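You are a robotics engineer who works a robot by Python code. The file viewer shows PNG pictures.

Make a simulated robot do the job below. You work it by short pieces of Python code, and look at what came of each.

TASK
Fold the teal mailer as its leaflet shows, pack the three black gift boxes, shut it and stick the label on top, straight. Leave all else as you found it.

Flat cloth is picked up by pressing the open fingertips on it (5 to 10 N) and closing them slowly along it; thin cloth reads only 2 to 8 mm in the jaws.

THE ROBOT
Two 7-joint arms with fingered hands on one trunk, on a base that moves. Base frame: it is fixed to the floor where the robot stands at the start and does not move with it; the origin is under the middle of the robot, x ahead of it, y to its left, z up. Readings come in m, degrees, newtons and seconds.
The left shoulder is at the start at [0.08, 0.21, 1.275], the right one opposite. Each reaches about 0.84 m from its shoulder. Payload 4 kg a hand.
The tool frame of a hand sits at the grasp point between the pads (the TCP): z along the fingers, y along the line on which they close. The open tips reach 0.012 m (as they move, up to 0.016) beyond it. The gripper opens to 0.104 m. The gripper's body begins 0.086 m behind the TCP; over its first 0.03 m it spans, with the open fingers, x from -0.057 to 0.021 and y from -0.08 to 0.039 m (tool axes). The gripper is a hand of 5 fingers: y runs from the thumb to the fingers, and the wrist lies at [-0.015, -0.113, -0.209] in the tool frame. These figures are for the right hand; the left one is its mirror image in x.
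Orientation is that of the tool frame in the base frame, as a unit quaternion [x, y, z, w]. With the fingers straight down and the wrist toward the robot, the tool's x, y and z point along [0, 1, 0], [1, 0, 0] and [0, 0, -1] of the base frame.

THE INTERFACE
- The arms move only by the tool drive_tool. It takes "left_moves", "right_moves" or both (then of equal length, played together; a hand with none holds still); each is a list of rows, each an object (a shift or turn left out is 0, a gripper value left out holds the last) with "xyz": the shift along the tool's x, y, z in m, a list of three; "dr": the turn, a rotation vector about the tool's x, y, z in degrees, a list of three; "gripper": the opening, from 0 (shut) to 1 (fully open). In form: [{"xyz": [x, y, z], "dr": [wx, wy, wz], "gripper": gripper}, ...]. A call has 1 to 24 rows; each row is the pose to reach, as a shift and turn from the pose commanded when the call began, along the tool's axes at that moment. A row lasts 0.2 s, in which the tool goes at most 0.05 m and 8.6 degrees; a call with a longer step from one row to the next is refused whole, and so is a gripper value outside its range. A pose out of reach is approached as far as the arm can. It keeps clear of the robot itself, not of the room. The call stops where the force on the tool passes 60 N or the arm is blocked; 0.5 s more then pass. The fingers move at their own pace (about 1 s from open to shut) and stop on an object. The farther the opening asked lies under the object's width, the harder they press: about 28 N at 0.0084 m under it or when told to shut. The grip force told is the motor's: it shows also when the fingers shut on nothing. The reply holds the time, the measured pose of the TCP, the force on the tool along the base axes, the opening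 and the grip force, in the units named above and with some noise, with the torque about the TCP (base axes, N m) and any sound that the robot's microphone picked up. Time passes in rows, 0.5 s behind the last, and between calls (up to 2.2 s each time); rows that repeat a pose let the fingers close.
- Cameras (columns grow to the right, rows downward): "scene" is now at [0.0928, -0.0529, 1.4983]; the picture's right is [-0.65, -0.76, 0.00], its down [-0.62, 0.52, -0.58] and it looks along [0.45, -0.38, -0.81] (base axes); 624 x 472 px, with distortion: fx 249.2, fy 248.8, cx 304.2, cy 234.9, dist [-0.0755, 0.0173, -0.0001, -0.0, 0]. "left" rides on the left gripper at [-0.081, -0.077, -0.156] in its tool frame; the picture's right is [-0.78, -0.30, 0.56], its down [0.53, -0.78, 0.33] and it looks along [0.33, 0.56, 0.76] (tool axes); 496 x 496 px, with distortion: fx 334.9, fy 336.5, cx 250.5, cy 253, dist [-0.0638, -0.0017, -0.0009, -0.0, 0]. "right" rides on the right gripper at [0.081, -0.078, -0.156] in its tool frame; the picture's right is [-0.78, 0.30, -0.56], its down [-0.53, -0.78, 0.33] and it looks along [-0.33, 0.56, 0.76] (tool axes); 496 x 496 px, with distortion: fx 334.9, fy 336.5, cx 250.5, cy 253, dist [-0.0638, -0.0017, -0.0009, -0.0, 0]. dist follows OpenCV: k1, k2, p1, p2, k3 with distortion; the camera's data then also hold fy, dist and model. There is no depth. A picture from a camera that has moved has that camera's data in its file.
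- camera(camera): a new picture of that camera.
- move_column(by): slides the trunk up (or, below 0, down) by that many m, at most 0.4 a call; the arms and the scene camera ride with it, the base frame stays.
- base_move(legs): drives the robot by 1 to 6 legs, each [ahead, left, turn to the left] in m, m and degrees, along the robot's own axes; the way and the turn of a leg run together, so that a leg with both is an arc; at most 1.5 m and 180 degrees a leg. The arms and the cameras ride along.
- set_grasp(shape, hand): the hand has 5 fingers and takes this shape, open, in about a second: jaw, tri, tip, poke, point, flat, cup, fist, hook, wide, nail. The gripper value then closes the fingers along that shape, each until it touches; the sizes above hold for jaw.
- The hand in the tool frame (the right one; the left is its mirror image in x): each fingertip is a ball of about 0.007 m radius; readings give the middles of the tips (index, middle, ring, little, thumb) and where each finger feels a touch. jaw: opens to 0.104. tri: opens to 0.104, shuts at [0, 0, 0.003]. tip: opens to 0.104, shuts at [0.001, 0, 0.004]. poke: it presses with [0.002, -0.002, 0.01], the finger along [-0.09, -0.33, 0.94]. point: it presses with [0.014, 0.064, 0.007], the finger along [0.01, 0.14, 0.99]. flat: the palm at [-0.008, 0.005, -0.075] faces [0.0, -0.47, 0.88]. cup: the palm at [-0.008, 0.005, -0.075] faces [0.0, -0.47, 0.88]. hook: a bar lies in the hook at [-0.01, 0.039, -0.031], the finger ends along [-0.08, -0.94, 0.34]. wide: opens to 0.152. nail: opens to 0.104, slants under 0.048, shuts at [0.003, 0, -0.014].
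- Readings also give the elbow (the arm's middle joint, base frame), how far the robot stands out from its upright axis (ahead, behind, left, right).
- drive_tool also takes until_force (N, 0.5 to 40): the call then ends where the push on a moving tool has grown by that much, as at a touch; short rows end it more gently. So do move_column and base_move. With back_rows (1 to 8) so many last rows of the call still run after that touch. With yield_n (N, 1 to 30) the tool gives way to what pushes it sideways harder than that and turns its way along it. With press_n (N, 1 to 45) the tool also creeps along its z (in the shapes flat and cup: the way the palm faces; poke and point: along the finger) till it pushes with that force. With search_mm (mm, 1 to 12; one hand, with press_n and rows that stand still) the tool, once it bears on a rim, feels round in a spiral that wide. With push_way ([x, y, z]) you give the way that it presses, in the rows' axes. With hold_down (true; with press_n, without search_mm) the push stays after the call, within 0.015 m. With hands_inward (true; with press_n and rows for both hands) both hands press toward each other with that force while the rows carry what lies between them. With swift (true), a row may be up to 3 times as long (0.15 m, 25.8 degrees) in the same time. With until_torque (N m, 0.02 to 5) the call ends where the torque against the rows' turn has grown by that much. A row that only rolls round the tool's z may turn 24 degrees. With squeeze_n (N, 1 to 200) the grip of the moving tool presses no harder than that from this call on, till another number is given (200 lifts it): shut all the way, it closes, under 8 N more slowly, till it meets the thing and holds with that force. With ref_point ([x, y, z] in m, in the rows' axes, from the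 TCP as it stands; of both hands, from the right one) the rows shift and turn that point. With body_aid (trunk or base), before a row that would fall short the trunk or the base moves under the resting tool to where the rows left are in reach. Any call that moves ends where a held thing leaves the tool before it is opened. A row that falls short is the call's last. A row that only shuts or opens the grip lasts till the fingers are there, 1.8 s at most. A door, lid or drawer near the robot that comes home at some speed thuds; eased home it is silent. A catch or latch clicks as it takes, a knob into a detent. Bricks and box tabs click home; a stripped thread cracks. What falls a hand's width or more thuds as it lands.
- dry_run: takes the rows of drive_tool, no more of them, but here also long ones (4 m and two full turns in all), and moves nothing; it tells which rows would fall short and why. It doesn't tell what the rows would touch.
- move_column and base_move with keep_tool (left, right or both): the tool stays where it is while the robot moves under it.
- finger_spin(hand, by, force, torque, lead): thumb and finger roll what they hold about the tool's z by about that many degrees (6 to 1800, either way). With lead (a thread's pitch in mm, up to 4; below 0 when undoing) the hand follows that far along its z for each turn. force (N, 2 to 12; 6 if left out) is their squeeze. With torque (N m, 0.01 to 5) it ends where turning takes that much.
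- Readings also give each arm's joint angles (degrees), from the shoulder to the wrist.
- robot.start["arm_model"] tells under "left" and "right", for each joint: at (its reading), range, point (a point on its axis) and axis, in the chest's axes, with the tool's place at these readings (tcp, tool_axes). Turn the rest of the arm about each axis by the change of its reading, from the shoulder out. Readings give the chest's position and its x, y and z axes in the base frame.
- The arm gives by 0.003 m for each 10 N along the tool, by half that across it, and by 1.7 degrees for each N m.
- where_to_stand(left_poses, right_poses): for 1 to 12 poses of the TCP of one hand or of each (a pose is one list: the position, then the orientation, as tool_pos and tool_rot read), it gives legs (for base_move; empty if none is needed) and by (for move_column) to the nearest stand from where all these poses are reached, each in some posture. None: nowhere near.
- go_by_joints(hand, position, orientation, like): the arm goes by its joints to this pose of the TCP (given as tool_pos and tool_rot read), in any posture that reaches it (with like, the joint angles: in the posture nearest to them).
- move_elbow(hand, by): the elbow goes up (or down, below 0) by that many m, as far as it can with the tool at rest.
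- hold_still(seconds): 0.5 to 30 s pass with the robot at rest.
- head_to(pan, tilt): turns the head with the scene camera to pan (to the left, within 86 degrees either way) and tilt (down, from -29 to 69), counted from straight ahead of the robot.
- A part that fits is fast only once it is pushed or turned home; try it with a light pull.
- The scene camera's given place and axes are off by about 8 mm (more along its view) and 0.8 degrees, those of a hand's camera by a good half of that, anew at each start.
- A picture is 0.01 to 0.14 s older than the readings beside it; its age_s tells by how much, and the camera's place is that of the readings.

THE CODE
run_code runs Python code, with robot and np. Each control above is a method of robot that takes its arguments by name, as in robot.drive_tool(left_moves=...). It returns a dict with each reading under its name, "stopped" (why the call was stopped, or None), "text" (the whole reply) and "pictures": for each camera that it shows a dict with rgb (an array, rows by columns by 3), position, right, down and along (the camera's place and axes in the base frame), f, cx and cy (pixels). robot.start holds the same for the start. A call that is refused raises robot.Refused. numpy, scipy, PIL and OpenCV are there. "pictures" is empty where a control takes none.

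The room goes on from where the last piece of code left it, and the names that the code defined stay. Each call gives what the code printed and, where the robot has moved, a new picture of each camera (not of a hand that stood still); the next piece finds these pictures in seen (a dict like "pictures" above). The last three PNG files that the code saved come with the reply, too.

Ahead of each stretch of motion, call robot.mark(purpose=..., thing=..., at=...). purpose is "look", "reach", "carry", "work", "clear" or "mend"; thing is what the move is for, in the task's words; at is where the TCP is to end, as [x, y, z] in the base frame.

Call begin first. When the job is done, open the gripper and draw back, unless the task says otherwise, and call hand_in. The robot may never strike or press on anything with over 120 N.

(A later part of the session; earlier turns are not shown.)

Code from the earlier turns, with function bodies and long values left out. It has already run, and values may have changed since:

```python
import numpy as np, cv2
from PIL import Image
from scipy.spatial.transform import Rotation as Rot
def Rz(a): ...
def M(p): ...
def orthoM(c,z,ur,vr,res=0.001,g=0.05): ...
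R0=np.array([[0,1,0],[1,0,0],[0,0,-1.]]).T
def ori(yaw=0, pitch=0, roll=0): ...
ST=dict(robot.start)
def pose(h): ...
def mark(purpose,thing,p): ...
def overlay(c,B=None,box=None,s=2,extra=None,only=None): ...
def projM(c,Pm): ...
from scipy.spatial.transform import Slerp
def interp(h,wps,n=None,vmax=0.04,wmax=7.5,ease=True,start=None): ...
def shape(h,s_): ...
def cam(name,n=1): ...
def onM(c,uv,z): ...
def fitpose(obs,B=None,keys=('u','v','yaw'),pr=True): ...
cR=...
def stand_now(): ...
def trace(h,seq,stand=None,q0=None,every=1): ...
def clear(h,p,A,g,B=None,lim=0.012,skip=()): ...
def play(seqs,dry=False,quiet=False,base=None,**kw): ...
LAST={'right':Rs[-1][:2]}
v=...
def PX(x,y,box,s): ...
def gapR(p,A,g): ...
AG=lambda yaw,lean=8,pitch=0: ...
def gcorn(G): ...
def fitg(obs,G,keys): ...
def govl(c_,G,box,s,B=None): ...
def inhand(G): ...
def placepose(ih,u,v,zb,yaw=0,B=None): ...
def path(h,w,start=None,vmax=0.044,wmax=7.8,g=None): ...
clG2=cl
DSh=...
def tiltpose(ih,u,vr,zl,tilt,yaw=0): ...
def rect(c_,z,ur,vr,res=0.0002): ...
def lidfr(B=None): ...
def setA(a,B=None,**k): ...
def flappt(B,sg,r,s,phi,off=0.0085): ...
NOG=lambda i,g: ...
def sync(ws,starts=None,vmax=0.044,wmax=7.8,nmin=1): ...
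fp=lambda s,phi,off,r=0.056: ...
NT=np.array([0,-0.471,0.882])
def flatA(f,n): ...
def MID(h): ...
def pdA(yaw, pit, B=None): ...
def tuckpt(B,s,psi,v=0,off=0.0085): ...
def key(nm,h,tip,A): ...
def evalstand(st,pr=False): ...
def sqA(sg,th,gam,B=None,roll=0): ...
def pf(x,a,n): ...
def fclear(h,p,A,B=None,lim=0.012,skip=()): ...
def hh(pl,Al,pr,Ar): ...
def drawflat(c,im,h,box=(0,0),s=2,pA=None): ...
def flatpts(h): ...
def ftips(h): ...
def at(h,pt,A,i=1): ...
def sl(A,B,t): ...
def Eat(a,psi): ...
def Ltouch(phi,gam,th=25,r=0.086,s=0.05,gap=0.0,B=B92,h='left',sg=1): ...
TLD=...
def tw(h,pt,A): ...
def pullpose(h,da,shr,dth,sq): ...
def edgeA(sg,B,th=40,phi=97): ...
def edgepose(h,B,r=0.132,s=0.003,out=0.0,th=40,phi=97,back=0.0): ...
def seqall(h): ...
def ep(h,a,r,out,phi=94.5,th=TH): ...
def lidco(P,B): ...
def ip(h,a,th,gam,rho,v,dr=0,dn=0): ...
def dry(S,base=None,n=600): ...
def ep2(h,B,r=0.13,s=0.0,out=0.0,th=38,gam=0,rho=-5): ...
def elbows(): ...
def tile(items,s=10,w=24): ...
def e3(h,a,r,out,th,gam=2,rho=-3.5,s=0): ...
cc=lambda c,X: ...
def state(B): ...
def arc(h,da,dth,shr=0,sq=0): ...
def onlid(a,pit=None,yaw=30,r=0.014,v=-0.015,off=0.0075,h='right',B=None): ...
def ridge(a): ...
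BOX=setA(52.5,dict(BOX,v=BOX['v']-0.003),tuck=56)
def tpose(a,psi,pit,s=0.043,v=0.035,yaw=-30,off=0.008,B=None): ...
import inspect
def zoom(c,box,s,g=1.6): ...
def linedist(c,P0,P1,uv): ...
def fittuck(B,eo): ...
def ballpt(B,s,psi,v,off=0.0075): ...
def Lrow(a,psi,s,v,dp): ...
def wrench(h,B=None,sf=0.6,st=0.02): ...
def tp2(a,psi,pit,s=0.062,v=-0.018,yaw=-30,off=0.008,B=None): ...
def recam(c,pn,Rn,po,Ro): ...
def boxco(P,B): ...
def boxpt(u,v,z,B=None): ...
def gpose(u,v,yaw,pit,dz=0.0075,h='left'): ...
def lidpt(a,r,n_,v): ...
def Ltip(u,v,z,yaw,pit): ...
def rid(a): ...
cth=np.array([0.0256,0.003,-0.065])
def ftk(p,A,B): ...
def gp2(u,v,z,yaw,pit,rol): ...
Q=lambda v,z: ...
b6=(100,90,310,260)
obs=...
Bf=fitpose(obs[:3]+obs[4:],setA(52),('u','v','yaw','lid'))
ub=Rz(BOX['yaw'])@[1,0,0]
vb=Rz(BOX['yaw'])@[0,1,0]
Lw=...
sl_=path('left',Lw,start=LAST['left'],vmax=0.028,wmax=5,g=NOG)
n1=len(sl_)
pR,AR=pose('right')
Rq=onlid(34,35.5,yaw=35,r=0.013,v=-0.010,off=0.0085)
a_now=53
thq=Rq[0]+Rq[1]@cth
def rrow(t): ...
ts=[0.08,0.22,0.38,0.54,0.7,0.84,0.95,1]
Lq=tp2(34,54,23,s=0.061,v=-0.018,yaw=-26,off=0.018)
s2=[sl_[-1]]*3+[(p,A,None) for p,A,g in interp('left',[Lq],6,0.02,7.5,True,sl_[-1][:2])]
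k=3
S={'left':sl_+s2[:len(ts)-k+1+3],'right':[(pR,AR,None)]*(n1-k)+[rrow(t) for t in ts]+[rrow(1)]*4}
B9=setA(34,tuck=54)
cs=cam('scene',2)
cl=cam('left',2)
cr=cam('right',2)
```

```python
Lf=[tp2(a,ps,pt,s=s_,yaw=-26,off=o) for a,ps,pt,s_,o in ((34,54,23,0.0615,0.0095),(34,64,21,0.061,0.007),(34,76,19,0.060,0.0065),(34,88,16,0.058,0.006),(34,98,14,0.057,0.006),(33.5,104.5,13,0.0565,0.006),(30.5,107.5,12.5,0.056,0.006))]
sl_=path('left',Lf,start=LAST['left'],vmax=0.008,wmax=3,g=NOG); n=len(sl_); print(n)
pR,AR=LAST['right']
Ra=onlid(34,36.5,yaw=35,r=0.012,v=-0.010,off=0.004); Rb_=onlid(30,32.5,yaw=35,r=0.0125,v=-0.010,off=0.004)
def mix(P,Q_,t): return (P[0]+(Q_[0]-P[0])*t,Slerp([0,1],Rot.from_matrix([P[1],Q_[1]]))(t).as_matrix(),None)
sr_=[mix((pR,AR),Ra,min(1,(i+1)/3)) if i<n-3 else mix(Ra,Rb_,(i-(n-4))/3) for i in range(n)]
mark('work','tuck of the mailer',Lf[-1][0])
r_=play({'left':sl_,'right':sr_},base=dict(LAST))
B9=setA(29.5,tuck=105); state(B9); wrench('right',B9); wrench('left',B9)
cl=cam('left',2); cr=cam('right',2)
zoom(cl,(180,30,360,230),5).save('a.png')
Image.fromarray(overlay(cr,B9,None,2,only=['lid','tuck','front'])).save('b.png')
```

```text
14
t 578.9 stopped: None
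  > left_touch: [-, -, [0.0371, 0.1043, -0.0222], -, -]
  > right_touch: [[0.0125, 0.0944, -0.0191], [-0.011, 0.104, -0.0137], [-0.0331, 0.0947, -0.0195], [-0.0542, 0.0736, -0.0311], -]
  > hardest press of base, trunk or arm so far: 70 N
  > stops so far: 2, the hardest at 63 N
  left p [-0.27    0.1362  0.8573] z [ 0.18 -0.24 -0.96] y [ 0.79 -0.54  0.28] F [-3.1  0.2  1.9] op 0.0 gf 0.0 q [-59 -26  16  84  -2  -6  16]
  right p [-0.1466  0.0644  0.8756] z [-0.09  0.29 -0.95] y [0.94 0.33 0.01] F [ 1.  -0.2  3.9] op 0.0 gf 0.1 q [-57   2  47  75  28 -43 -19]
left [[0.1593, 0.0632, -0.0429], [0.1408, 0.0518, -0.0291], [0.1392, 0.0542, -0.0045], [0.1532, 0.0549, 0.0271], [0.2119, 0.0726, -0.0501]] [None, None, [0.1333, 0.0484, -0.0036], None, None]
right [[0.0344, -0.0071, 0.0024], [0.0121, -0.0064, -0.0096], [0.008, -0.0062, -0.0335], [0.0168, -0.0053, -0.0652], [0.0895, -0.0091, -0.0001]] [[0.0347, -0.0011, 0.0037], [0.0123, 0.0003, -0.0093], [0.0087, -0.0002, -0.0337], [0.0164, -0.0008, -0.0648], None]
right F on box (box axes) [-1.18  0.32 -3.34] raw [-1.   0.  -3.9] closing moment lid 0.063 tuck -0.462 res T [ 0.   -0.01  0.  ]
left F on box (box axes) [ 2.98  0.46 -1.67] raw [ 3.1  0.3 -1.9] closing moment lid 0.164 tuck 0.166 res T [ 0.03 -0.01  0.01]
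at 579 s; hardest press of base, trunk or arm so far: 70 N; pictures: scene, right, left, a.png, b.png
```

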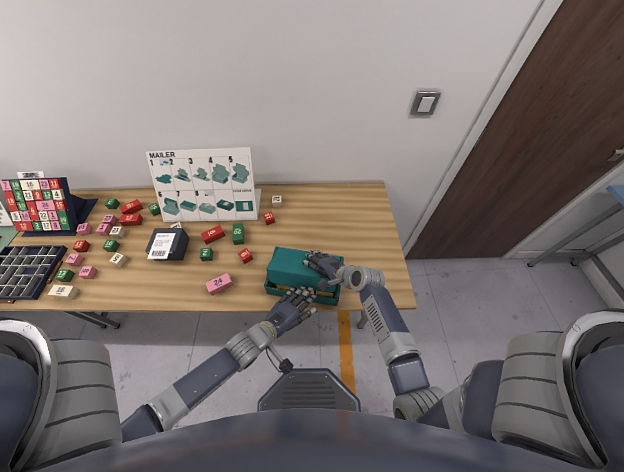

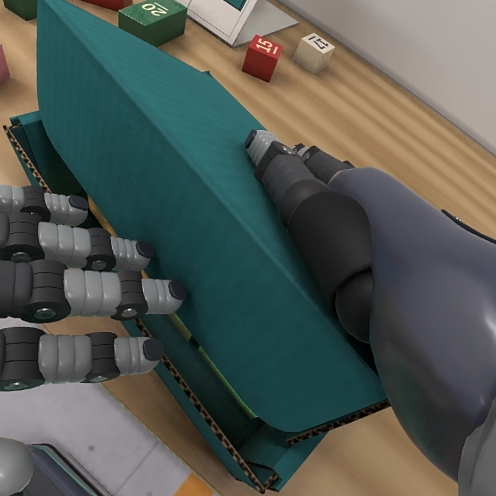

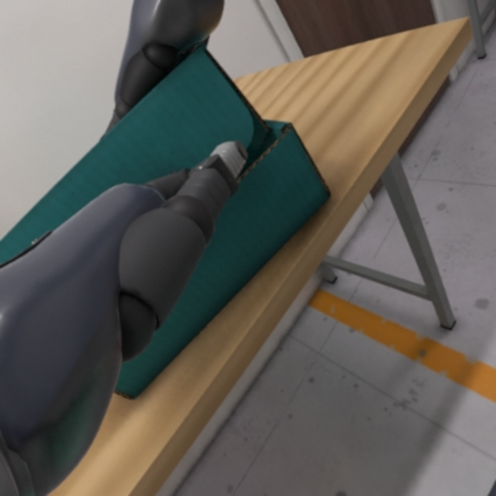

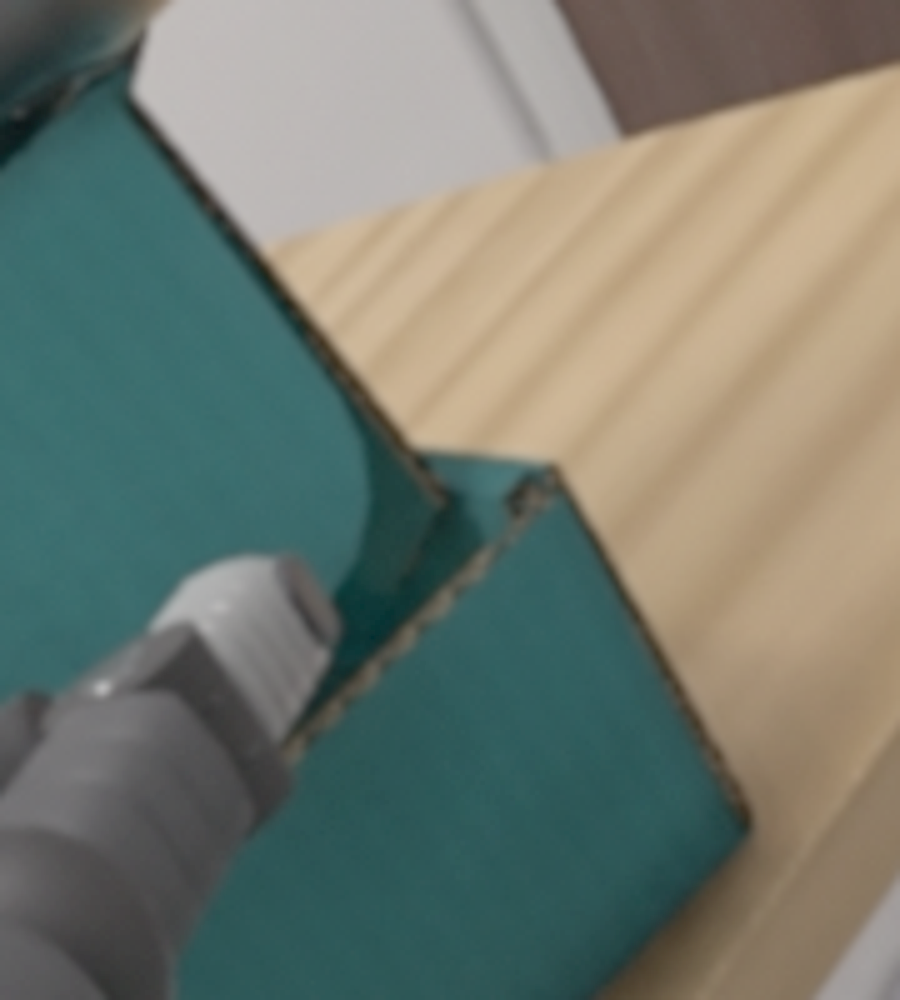

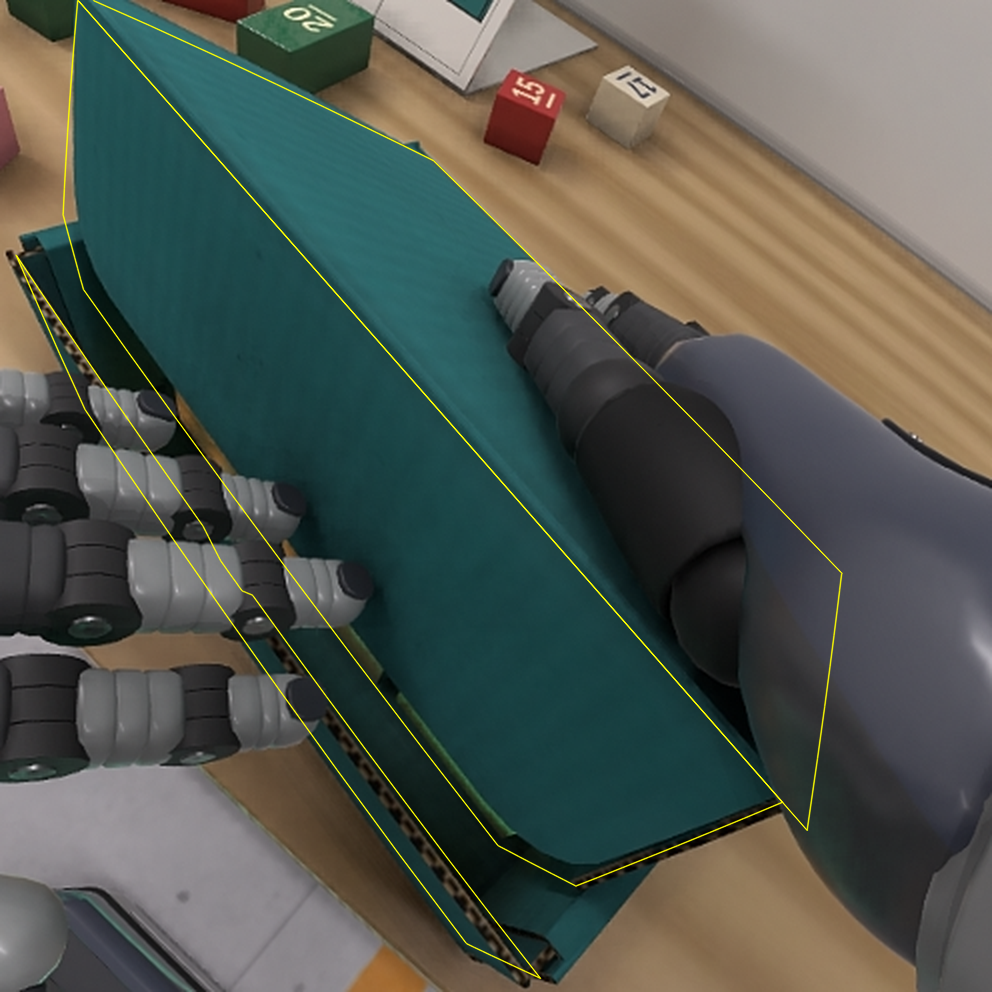

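```python
Lf=[tp2(24.4,105,12,s=0.0545,yaw=-26,off=0.006)]
Rf=[onlid(23.5,25,yaw=35,r=0.013,v=-0.010,off=0.005)]
S=sync({'left':Lf,'right':Rf},starts=dict(LAST),vmax=0.006,wmax=2.2)
pL,AL=Lf[-1]
Lx=[(pL,AL),(pL-0.006*ub+[0,0,0.002],AL),(pL-0.018*ub+0.006*vb+[0,0,0.009],pdA(-26,13.5)),(pL-0.030*ub+0.022*vb+[0,0,0.024],pdA(-26,16)),(pL-0.04*ub+0.045*vb+[0,0,0.042],pdA(-26,18.5)),(pL-0.045*ub+0.062*vb+[0,0,0.054],pdA(-26,20))]
Rx_=[onlid(a,pt,yaw=35,r=0.014,v=-0.010,off=o) for a,pt,o in ((22.7,23.7,0.006),(22.3,23.2,0.007),(22,23,0.007),(21.7,22.7,0.007),(21.3,22.3,0.007),(21,22,0.007))]
S={'left':S['left']+[l+(None,) for l in Lx],'right':S['right']+[r+(None,) for r in Rx_]}
mark('work','lid of the mailer',Rx_[-1][0])
r_=play(S,base=dict(LAST)); wrench('right',setA(21))
if not r_['stopped'] and np.linalg.norm(ST['right_force'])<7:
    Rf=[onlid(a,pt,yaw=35,r=0.014,v=-0.010,off=o) for a,pt,o in ((16,17,0.007),(10,11,0.007),(4,5,0.007))]
    sr_=path('right',Rf,start=LAST['right'],vmax=0.006,wmax=1.8,g=NOG); print(len(sr_))
    mark('work','lid of the mailer',Rf[-1][0])
    r_=play({'right':sr_},base=dict(LAST),until_force=7)
B9=setA(4,tuck=92); state(B9); wrench('right',B9); print(elbows())
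cs=cam('scene',2); cl=cam('left',2); cr=cam('right',2)
Image.fromarray(overlay(cl,B9,None,2,only=['lid','front'])).save('a.png')
Image.fromarray(overlay(cr,B9,None,2,only=['lid','front'])).save('b.png')
zoom(cs,(240,230,380,320),8).save('c.png')
```

```text
t 581.6 stopped: None
  > right_touch: [[0.0109, 0.0919, -0.018], -, -, -, [0.025, 0.0026, -0.0657]]
  > hardest press of base, trunk or arm so far: 70 N
  > stops so far: 2, the hardest at 63 N
  left p [-0.3049  0.2058  0.8962] z [ 0.04 -0.21 -0.98] y [ 0.82 -0.54  0.16] F [-0.4  0.4 -1.1] op 0.0 gf 0.1 q [-72 -43  23  99  10 -13  21]
  right p [-0.1465  0.0645  0.8597] z [ 0.08  0.27 -0.96] y [0.93 0.34 0.17] F [ 0.7 -0.2  4.1] op 0.0 gf 0.0 q [-60  -4  42  73  32 -26 -21]
right F on box (box axes) [-1.81 -0.82 -3.01] raw [-0.7  0.1 -4.1] closing moment lid 0.292 tuck -0.229 res T [ 0.01 -0.03 -0.01]
12
t 584.5 stopped: None
  > right_touch: [-, -, -, -, [0.0238, 0.0055, -0.0655]]
  > hardest press of base, trunk or arm so far: 70 N
  > stops so far: 2, the hardest at 63 N
  right p [-0.1345  0.0621  0.8274] z [ 0.35  0.21 -0.91] y [0.84 0.36 0.41] F [-1.3  1.2  3.1] op 0.0 gf 0.3 q [-102  -12   62   59   55    9  -36]
left [[0.2143, -0.0372, 0.0195], [0.1927, -0.0354, 0.0333], [0.1916, -0.0351, 0.0579], [0.2048, -0.0401, 0.0895], [0.2629, -0.0579, 0.012]] [None, None, [0.1845, -0.0346, 0.059], None, None]
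right [[0.0374, -0.0072, 0.0041], [0.0153, -0.0067, -0.0082], [0.0106, -0.0064, -0.0322], [0.0184, -0.0067, -0.0649], [0.0911, -0.0076, 0.001]] [None, None, None, None, [0.1258, -0.0009, -0.0441]]
right F on box (box axes) [ 2.   -0.22 -2.91] raw [ 1.5 -0.9 -3.1] closing moment lid 0.345 tuck -0.07 res T [-0.01  0.01  0.  ]
[[0.002, 0.414, -0.206], [0.075, -0.281, -0.292]]
at 584 s; hardest press of base, trunk or arm so far: 70 N; pictures: scene, right, left, a.png, b.png, c.png
```

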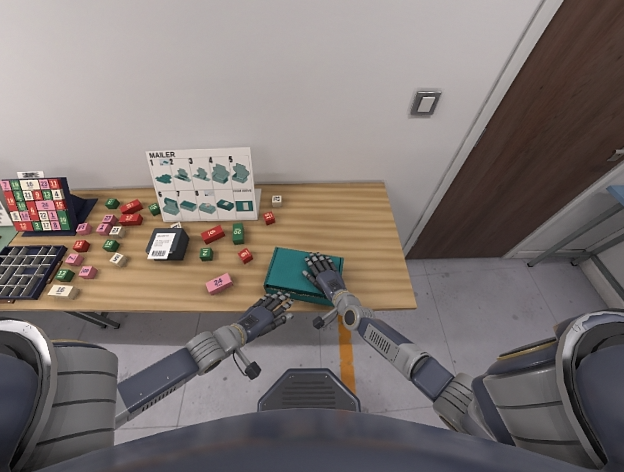

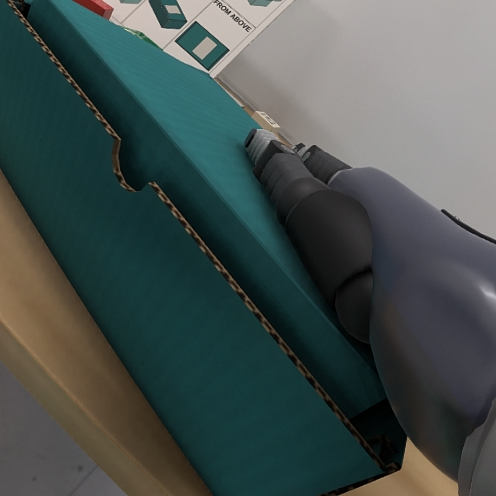

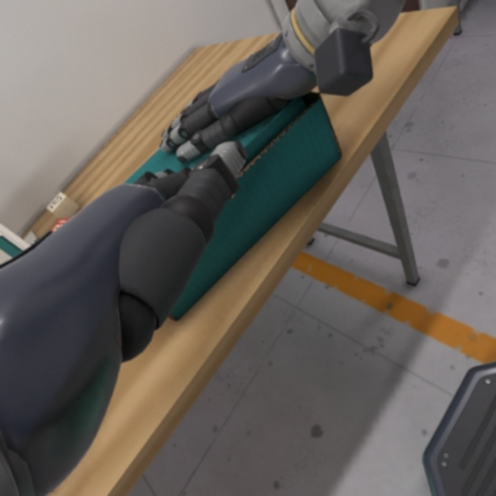

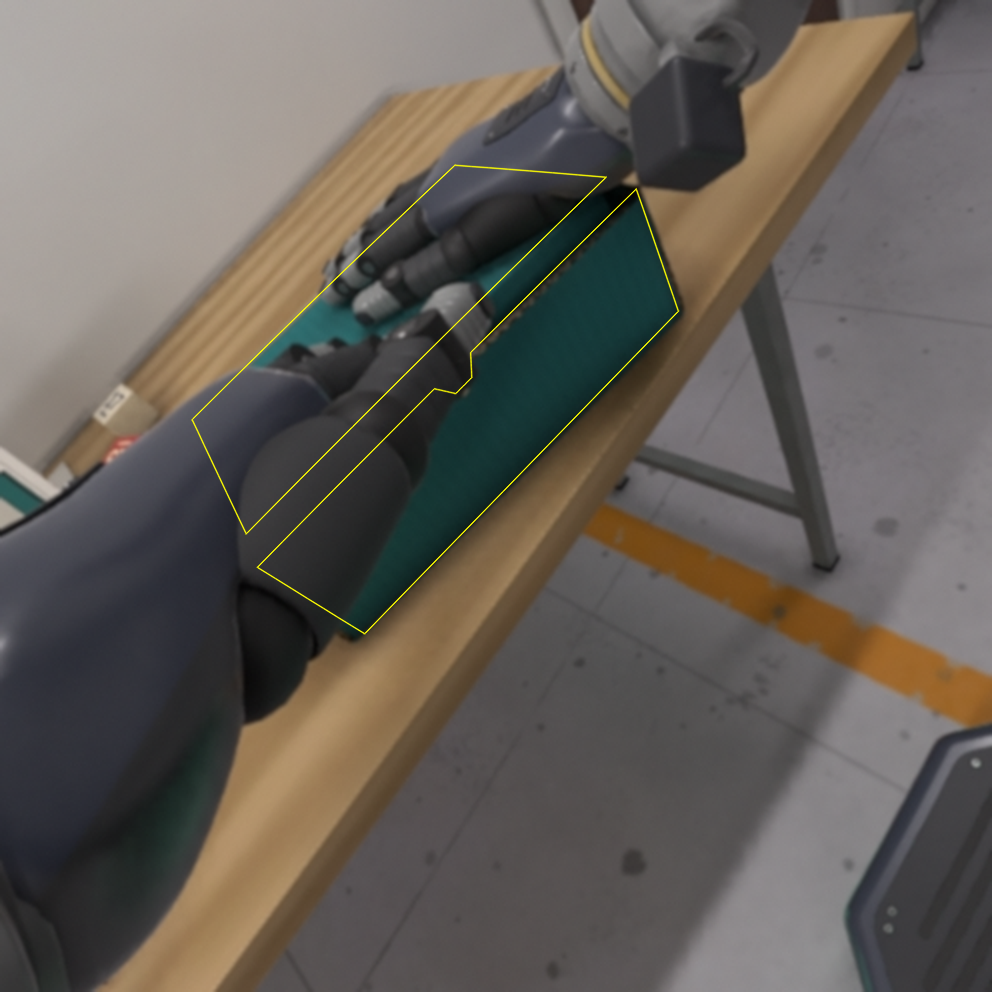

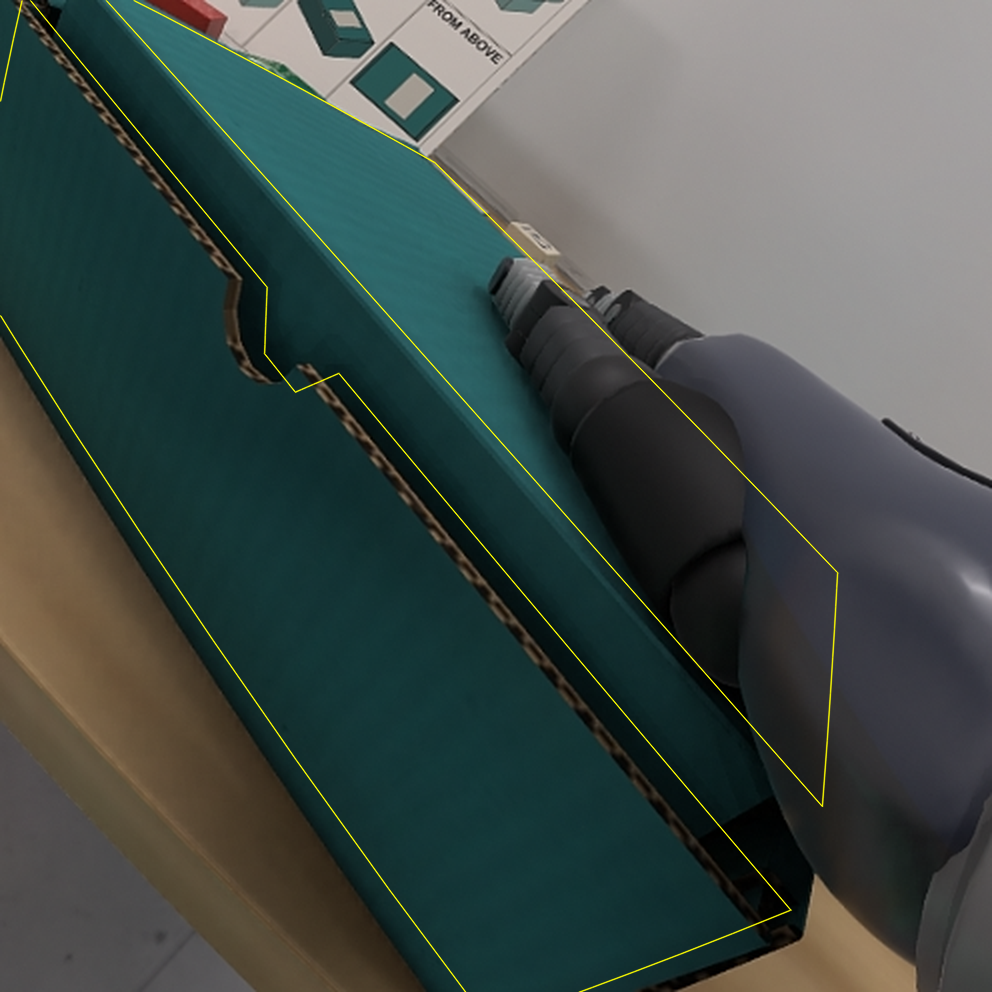

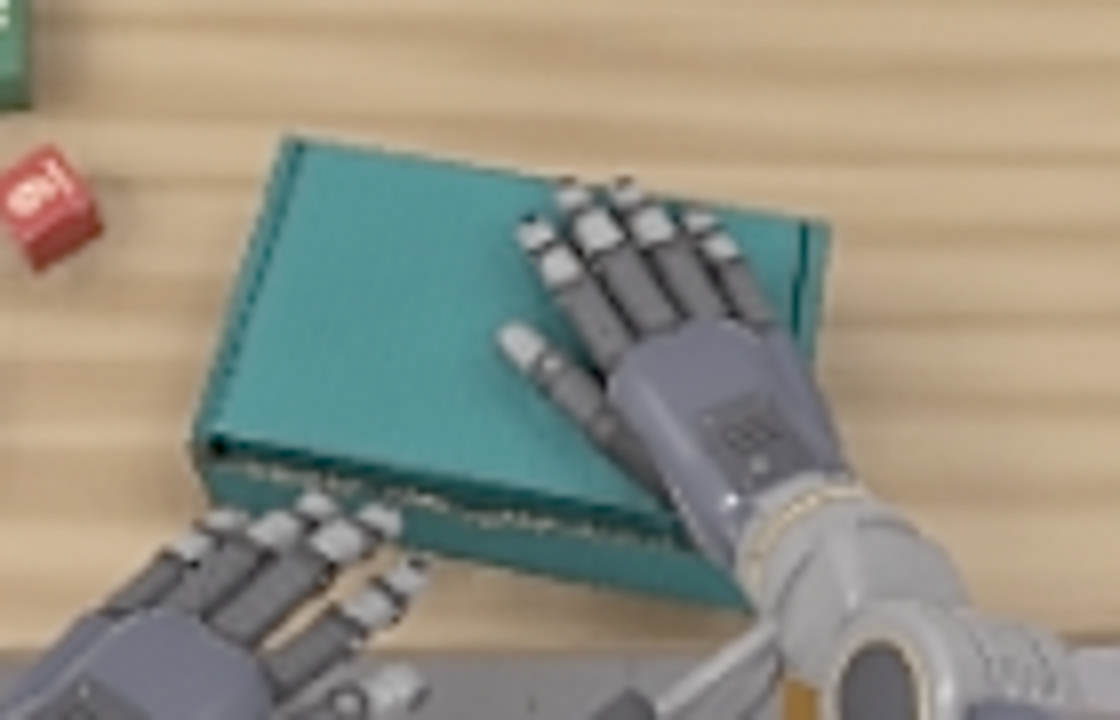

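```python
BOX.update(u=-0.1095,v=0.1062,yaw=-10.8,front=85.0); BOX.update(setA(3,tuck=92))
for a,pt in ((2,3),(0,1),(-1.5,-0.5)):
    p,A=onlid(a,pt,yaw=35,r=0.014,v=-0.010,off=0.007); print(a,np.round(p-LAST['right'][0],4),fclear('right',p,A,setA(a,tuck=91),0.012))
Rf=[onlid(a,pt,yaw=35,r=0.014,v=-0.010,off=0.007)+(None,) for a,pt in ((3,4),(2,3),(1,2),(0,1),(-1,0))]
d_=play({'right':Rf},dry=True,base=dict(LAST)); print(d_['text'][:600])
trace('right',Rf,every=2)
```

```text
2 [-0.0003 -0.0006 -0.0033] {'front': ('thenar', 12), 'back': ('ring_t', 2), 'lid': ('mid_t', -8), 'tuck': ('thenar', 4), 'fr': ('palm', 10)}
0 [ 0.0016 -0.001  -0.0065] {'front': ('thenar', 7), 'back': ('ring_t', 2), 'lid': ('mid_t', -8), 'tuck': ('thenar', 4), 'orr': ('palm', 11), 'ir': ('palm', 10), 'fr': ('palm', 10)}
-1.5 [ 0.0032 -0.0013 -0.0088] {'front': ('thenar', 3), 'back': ('ring_t', 2), 'lid': ('mid_t', -8), 'tuck': ('thenar', 4), 'orr': ('palm', 8), 'ir': ('palm', 7), 'fr': ('palm', 10)}
DRY 5 every row is in reach
every row is in reach
right fingertips at the last pose, as now bent (base frame): [[0.535, -0.27, 0.888], [0.549, -0.291, 0.888], [0.542, -0.314, 0.887], [0.521, -0.34, 0.888], [0.485, -0.248, 0.888]]
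0 [-104  -12   63   58   55   11  -34] 0.0 0.0 elb [-0.51 -0.18  1.13] wr [-0.3  -0.04  0.97]
2 [-106  -12   64   56   49   14  -29] 0.0 0.0 elb [-0.51 -0.18  1.13] wr [-0.3  -0.04  0.96]
4 [-106  -10   67   53   39   17  -22] 0.0 0.0 elb [-0.51 -0.17  1.13] wr [-0.31 -0.04  0.95]
at 584 s; hardest press of base, trunk or arm so far: 70 N; pictures: scene
```

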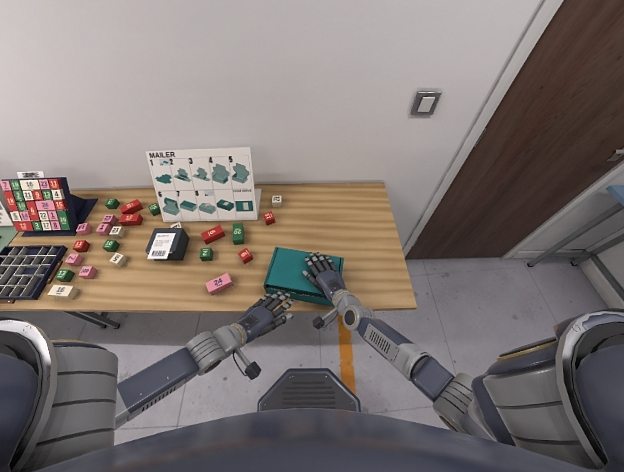

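```python
mark('work','lid of the mailer',Rf[-1][0])
r_=play({'right':Rf},base=dict(LAST),until_force=7); wrench('right',setA(-1))
Rw=[onlid(0,4,yaw=35,r=0.016,v=-0.010,off=0.016),onlid(0,14,yaw=33,r=0.035,v=-0.03,off=0.04),onlid(0,24,yaw=28,r=0.06,v=-0.07,off=0.065)]
sr_=path('right',Rw,vmax=0.03,wmax=5,g=NOG); print(len(sr_)); trace('right',sr_,every=3)
d_=play({'right':sr_},dry=True)
if 'every row' in d_['text']:
    mark('clear','lid of the mailer',Rw[-1][0])
    r_=play({'right':sr_})
B9=setA(0,tuck=91); print(elbows())
cs=cam('scene',3); cl=cam('left',2); cr=cam('right',2)
Image.fromarray(overlay(cl,B9,None,2,only=['lid','front'])).save('a.png')
Image.fromarray(overlay(cr,B9,None,2,only=['lid','front'])).save('b.png')
zoom(cs,(240,230,380,320),8).save('c.png')
```

```text
t 586.0 stopped: None
  > right_touch: [-, -, -, -, [0.0251, 0.004, -0.065]]
  > hardest press of base, trunk or arm so far: 70 N
  > stops so far: 2, the hardest at 63 N
  right p [-0.1328  0.0595  0.8202] z [ 0.43  0.2  -0.88] y [0.8  0.36 0.48] F [ 1.5 -0.4  1.7] op 0.0 gf 0.0 q [-108  -11   65   54   44   18  -25]
right F on box (box axes) [-0.84  0.68 -1.32] raw [-1.5  0.1 -1.7] closing moment lid 0.168 tuck -0.028 res T [-0.01  0.01  0.  ]
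7
0 [-100  -11   60   58   46   13  -28] 0.0 0.0 elb [-0.51 -0.17  1.13] wr [-0.3  -0.04  0.96]
3 [-38 -13  15  81  19 -16  -8] 0.0 0.0 elb [-0.58 -0.15  1.14] wr [-0.31 -0.05  1.04]
6 [-32 -19  12  97  13 -34   3] 0.0 0.0 elb [-0.61 -0.16  1.15] wr [-0.33 -0.06  1.1 ]
DRY 7 every row is in reach
t 588.5 stopped: None
  > hardest press of base, trunk or arm so far: 70 N
  > stops so far: 2, the hardest at 63 N
  right p [-0.2106  0.0242  0.9162] z [ 0.06  0.2  -0.98] y [0.97 0.24 0.11] F [ 0.3 -0.2  1. ] op 0.0 gf 0.1 q [ -8 -19  -5  97  14 -36  -7]
[[0.003, 0.414, -0.206], [-0.034, -0.227, -0.277]]
at 589 s; hardest press of base, trunk or arm so far: 70 N; pictures: scene, right, a.png, b.png, c.png
```

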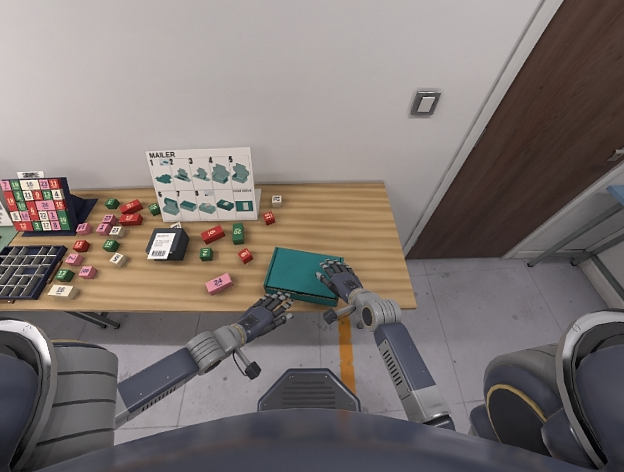

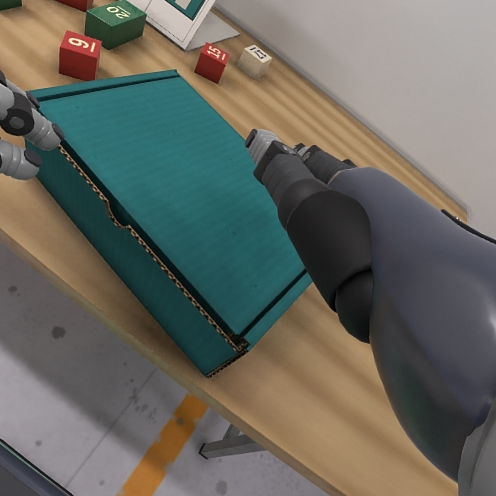

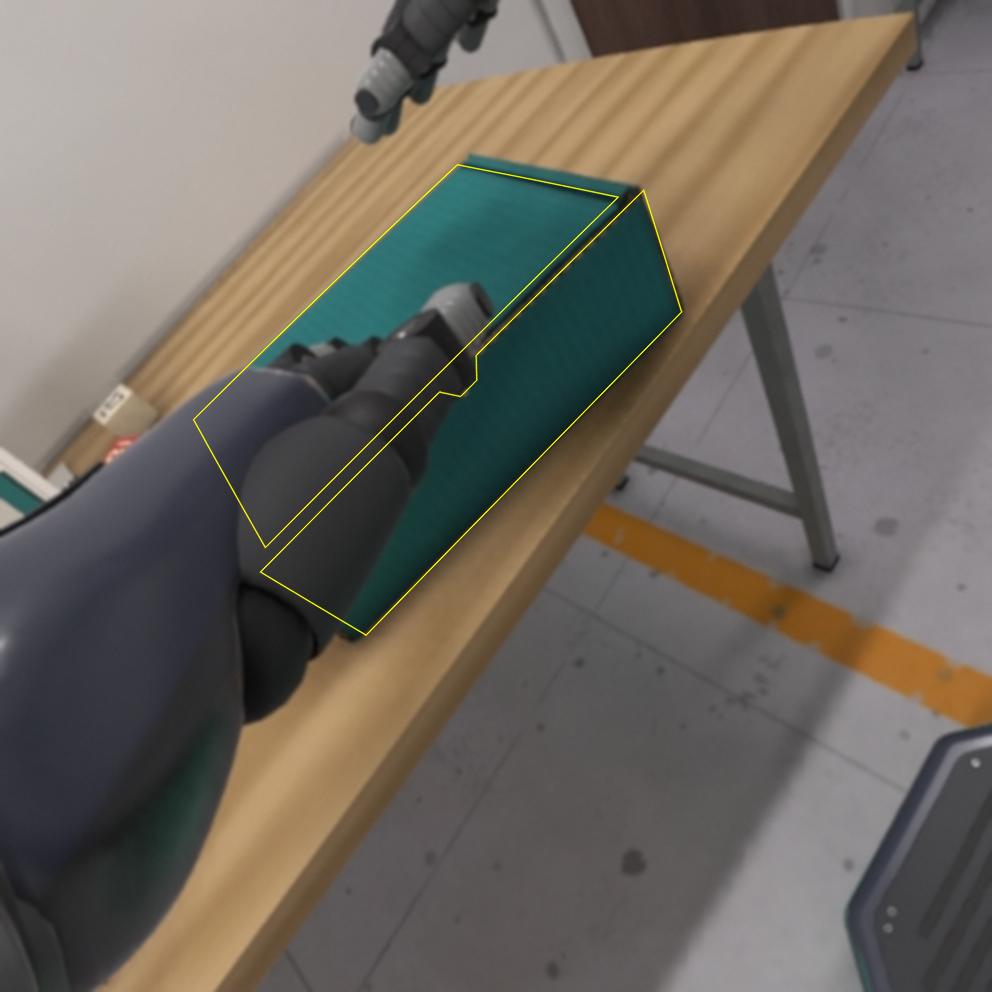

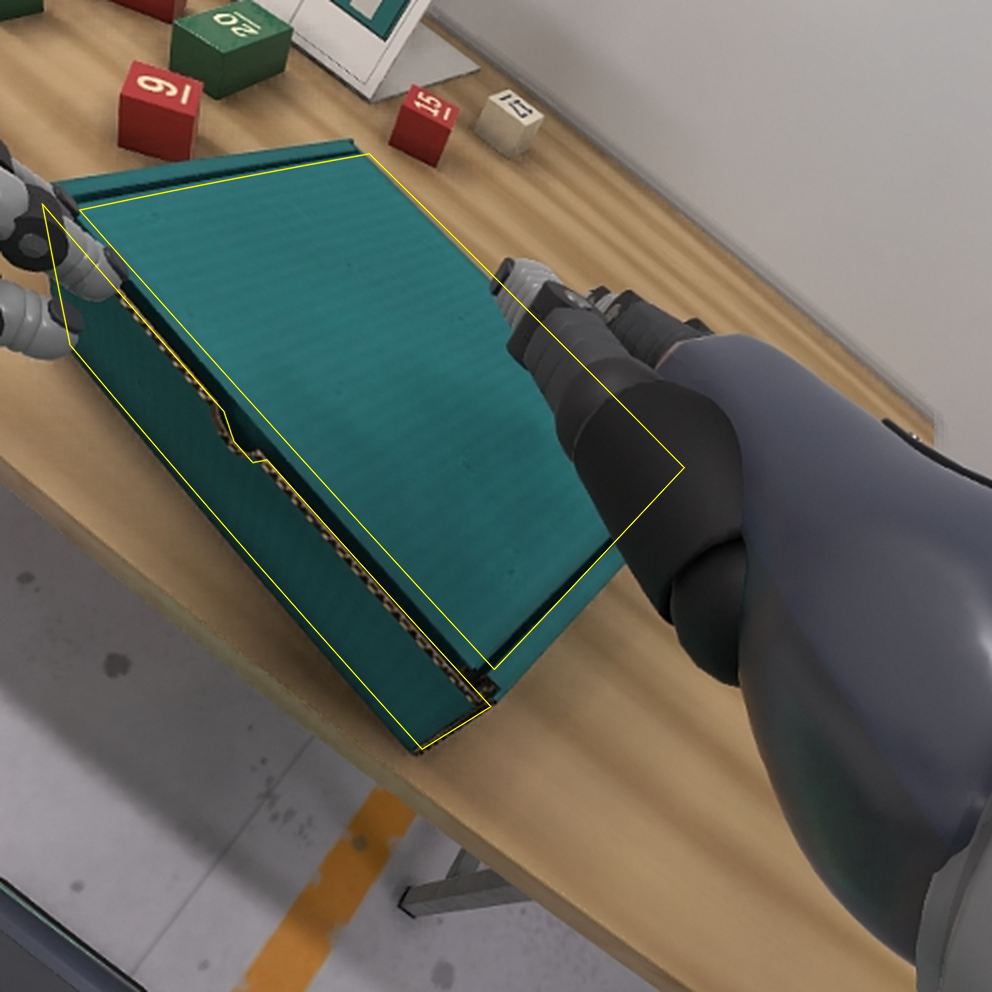

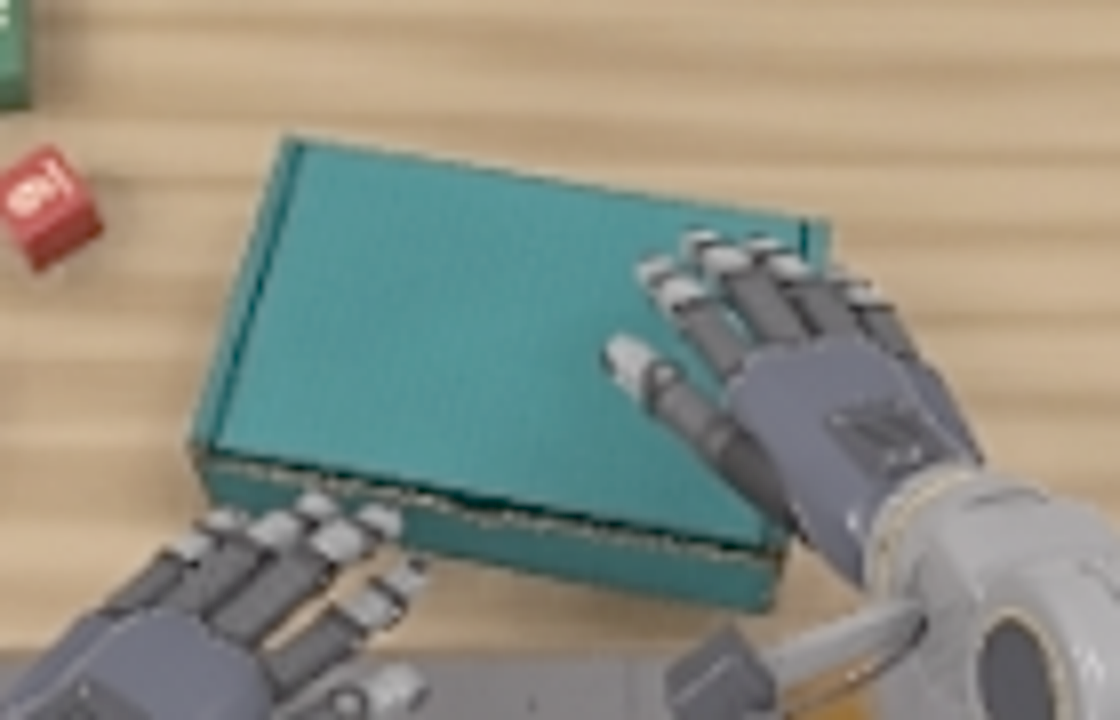

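```python
cs=cam('scene',10)
zoom(cs,(135,210,205,275),14,1.5).save('a.png')
zoom(cs,(140,140,265,228),8,1.0).save('b.png')
print(DSh); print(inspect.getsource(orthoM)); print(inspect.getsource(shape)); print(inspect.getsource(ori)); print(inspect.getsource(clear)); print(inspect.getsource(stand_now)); print(NT)
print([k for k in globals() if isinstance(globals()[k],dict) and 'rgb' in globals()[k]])
```

```text
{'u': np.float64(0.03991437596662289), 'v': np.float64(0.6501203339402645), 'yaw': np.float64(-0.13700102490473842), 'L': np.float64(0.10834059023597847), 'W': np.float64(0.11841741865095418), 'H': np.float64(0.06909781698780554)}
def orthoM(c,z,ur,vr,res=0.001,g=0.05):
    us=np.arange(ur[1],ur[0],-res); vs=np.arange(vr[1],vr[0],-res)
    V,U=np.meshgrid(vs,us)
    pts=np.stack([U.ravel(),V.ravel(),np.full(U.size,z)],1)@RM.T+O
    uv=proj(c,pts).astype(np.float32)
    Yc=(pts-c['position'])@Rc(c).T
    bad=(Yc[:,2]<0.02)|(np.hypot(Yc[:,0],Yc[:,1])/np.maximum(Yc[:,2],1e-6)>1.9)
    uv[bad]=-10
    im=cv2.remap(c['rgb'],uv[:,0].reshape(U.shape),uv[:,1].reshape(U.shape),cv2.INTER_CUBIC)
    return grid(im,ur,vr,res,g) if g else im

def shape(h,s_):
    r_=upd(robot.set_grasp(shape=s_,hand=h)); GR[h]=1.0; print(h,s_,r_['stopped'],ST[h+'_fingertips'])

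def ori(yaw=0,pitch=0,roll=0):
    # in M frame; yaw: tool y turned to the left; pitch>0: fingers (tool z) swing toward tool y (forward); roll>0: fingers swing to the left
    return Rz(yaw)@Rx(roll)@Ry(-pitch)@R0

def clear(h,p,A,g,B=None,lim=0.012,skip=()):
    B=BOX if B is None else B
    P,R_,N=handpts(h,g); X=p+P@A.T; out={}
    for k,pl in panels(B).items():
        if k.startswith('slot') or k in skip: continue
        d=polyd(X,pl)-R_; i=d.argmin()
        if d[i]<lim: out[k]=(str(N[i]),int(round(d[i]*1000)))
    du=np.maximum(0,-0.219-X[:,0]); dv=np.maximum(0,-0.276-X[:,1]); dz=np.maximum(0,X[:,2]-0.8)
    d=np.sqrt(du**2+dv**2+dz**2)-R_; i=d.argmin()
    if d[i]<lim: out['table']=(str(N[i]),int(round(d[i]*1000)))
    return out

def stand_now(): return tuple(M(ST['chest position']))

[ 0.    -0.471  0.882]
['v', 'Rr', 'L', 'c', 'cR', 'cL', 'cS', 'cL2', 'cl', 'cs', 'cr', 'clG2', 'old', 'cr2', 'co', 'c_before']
at 589 s; hardest press of base, trunk or arm so far: 70 N; pictures: a.png, b.png
```

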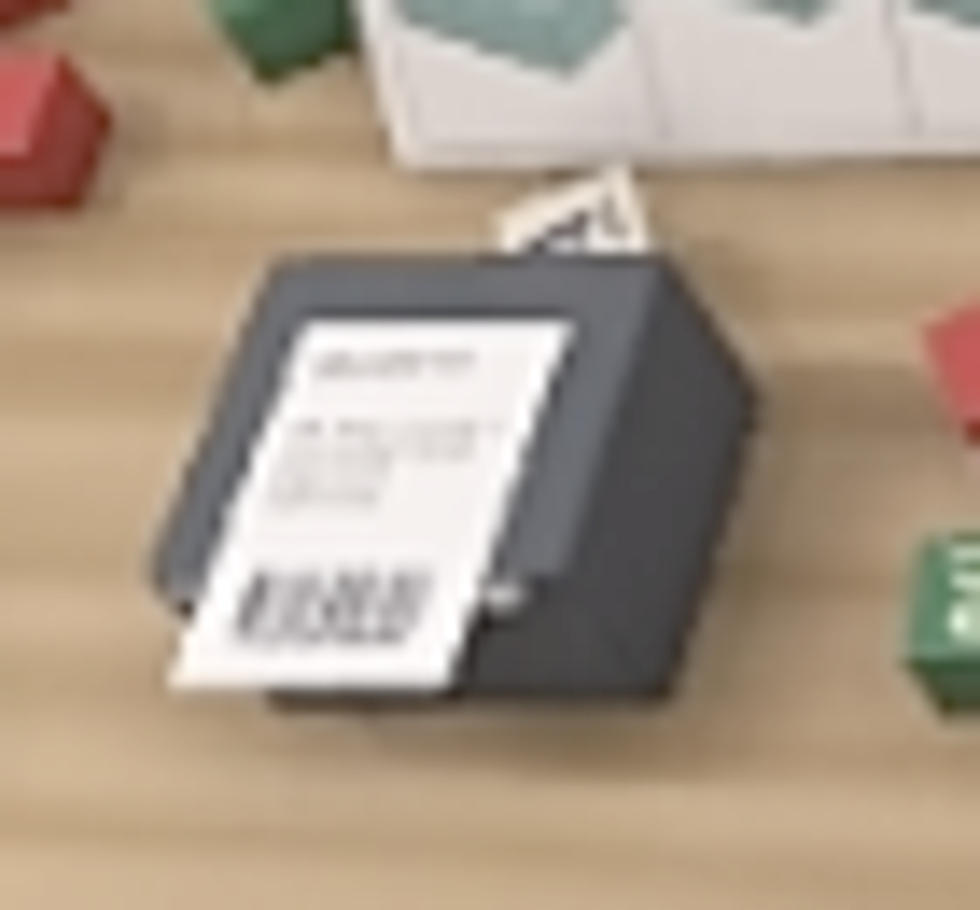

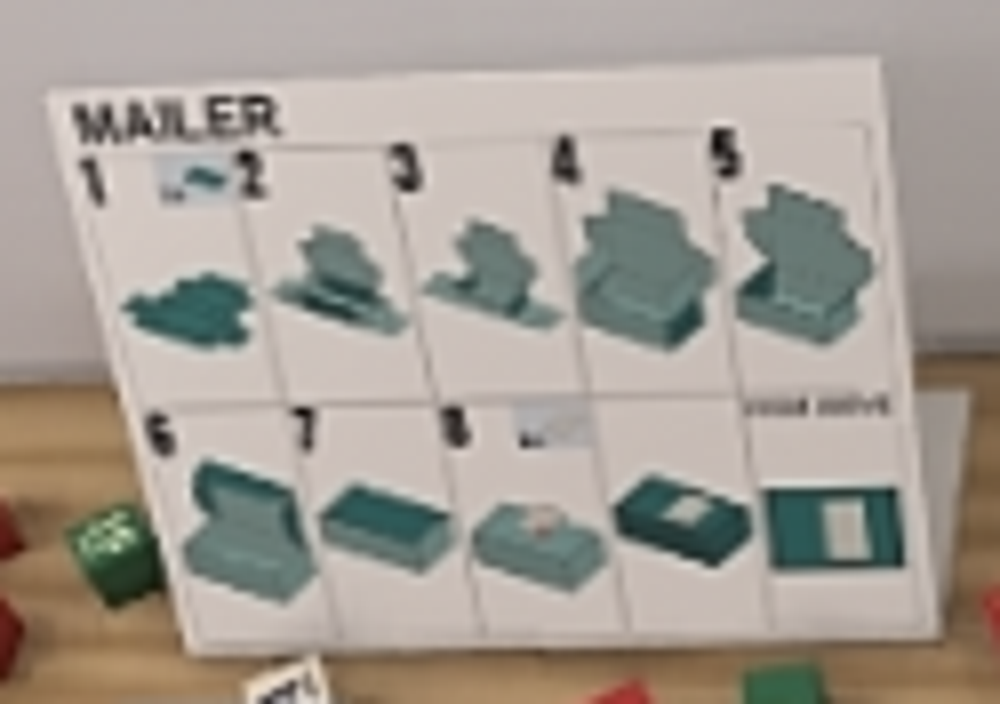

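```python
src=np.float32([(683,38),(806,131),(739,215),(617,124)]); dst=np.float32([(0.0785,0.1238),(0.0785,-0.1238),(-0.0785,-0.1238),(-0.0785,0.1238)])
Hh=cv2.getPerspectiveTransform(src,dst); Lb=cv2.perspectiveTransform(np.float32([[(725,87),(763,114),(714,179),(677,151)]]),Hh)[0]; print(np.round(Lb,4),Lb.mean(0))
bz=(135,210)
LC=np.array([onM(cs,PX(x,y,bz,14),0.870) for x,y in ((303,322),(573,322),(450,688),(168,685))]); print(np.round(LC,4))
print('disp top',np.round([onM(cs,PX(x,y,bz,14),0.869) for x,y in ((280,260),(665,258),(560,578),(148,575))],4))
print('disp foot',np.round([onM(cs,PX(x,y,bz,14),0.80) for x,y in ((760,405),(672,700),(272,705))],4))
Image.fromarray(orthoM(cs,0.8,(-0.3,0.3),(-0.1,1.1),0.001)).save('a.png')
for k in ('v','Rr','L','c','cR','cL','cS','cL2','clG2','old','cr2'):
    c=globals()[k]; 
    try: print(k,np.round(M(c['position']),2),np.round(projM(c,np.array([0,0.65,0.87]))[0]))
    except Exception as e: print(k,e)
```

```text
[[ 0.0587  0.0228]
 [ 0.0607 -0.0522]
 [-0.058  -0.0551]
 [-0.0576  0.0204]] [ 0.001 -0.016]
[[ 0.0646  0.689   0.87  ]
 [ 0.0634  0.6097  0.87  ]
 [-0.0526  0.6096  0.87  ]
 [-0.0515  0.6875  0.87  ]]
disp top [[ 0.087   0.704   0.869 ]
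 [ 0.0858  0.5898  0.869 ]
 [-0.0189  0.5899  0.869 ]
 [-0.0172  0.7059  0.869 ]]
disp foot [[ 0.0817  0.5887  0.8   ]
 [-0.0179  0.5888  0.8   ]
 [-0.019   0.7066  0.8   ]]
v [-0.17 -0.3   0.97] [430.  60.]
Rr [-0.34 -0.06  1.15] [ -18. -120.]
L [-0.28  0.15  1.09] [ 56. 231.]
c [-0.28  0.15  1.09] [ 56. 231.]
cR [-0.13 -0.42  1.03] [88. 51.]
cL [-0.25 -0.    0.93] [  61. -148.]
cS [-0.48 -0.16  1.37] [ 35. 199.]
cL2 [-0.09  0.08  0.97] [-28158. 171100.]
clG2 [-0.22  0.71  1.03] [359.  21.]
old [-0.5  -0.15  1.5 ] [ 70. 221.]
cr2 [-0.36 -0.    1.09] [-138.  -33.]
at 589 s; hardest press of base, trunk or arm so far: 70 N; pictures: a.png
```

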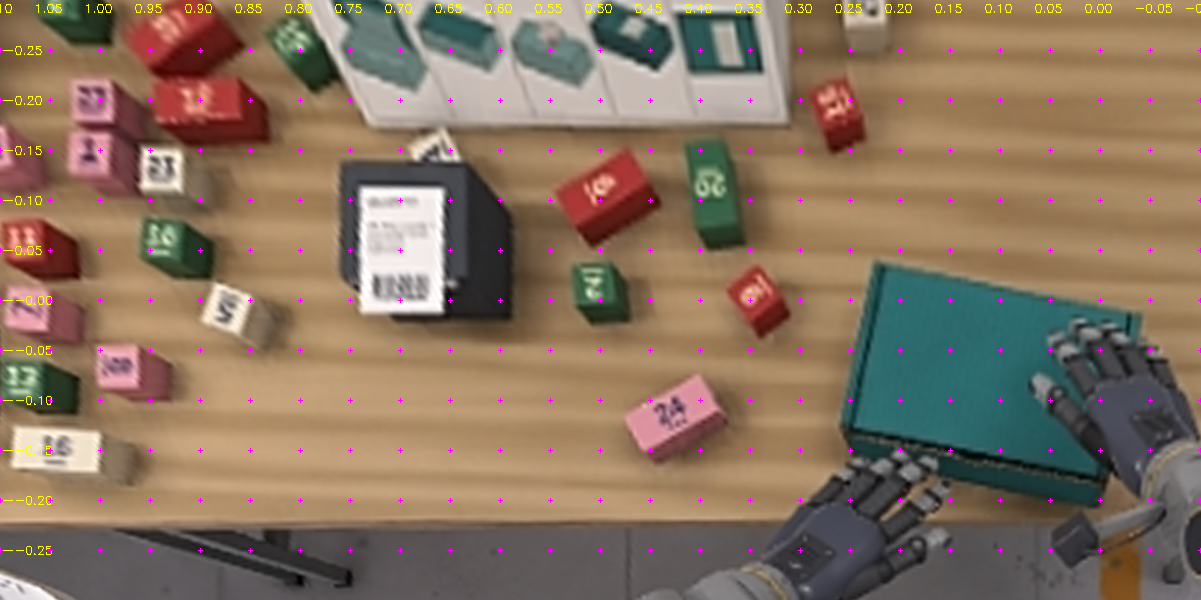

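```python
zoom(clG2,(250,0,496,200),4,1.6).save('a.png')
zoom(v,(380,20,480,110),9,1.5).save('b.png')
zoom(cR,(40,10,140,100),9,1.5).save('c.png')
print(R0)
```

```text
[[ 0.  1.  0.]
 [ 1.  0.  0.]
 [ 0.  0. -1.]]
at 589 s; hardest press of base, trunk or arm so far: 70 N; pictures: a.png, b.png, c.png
```

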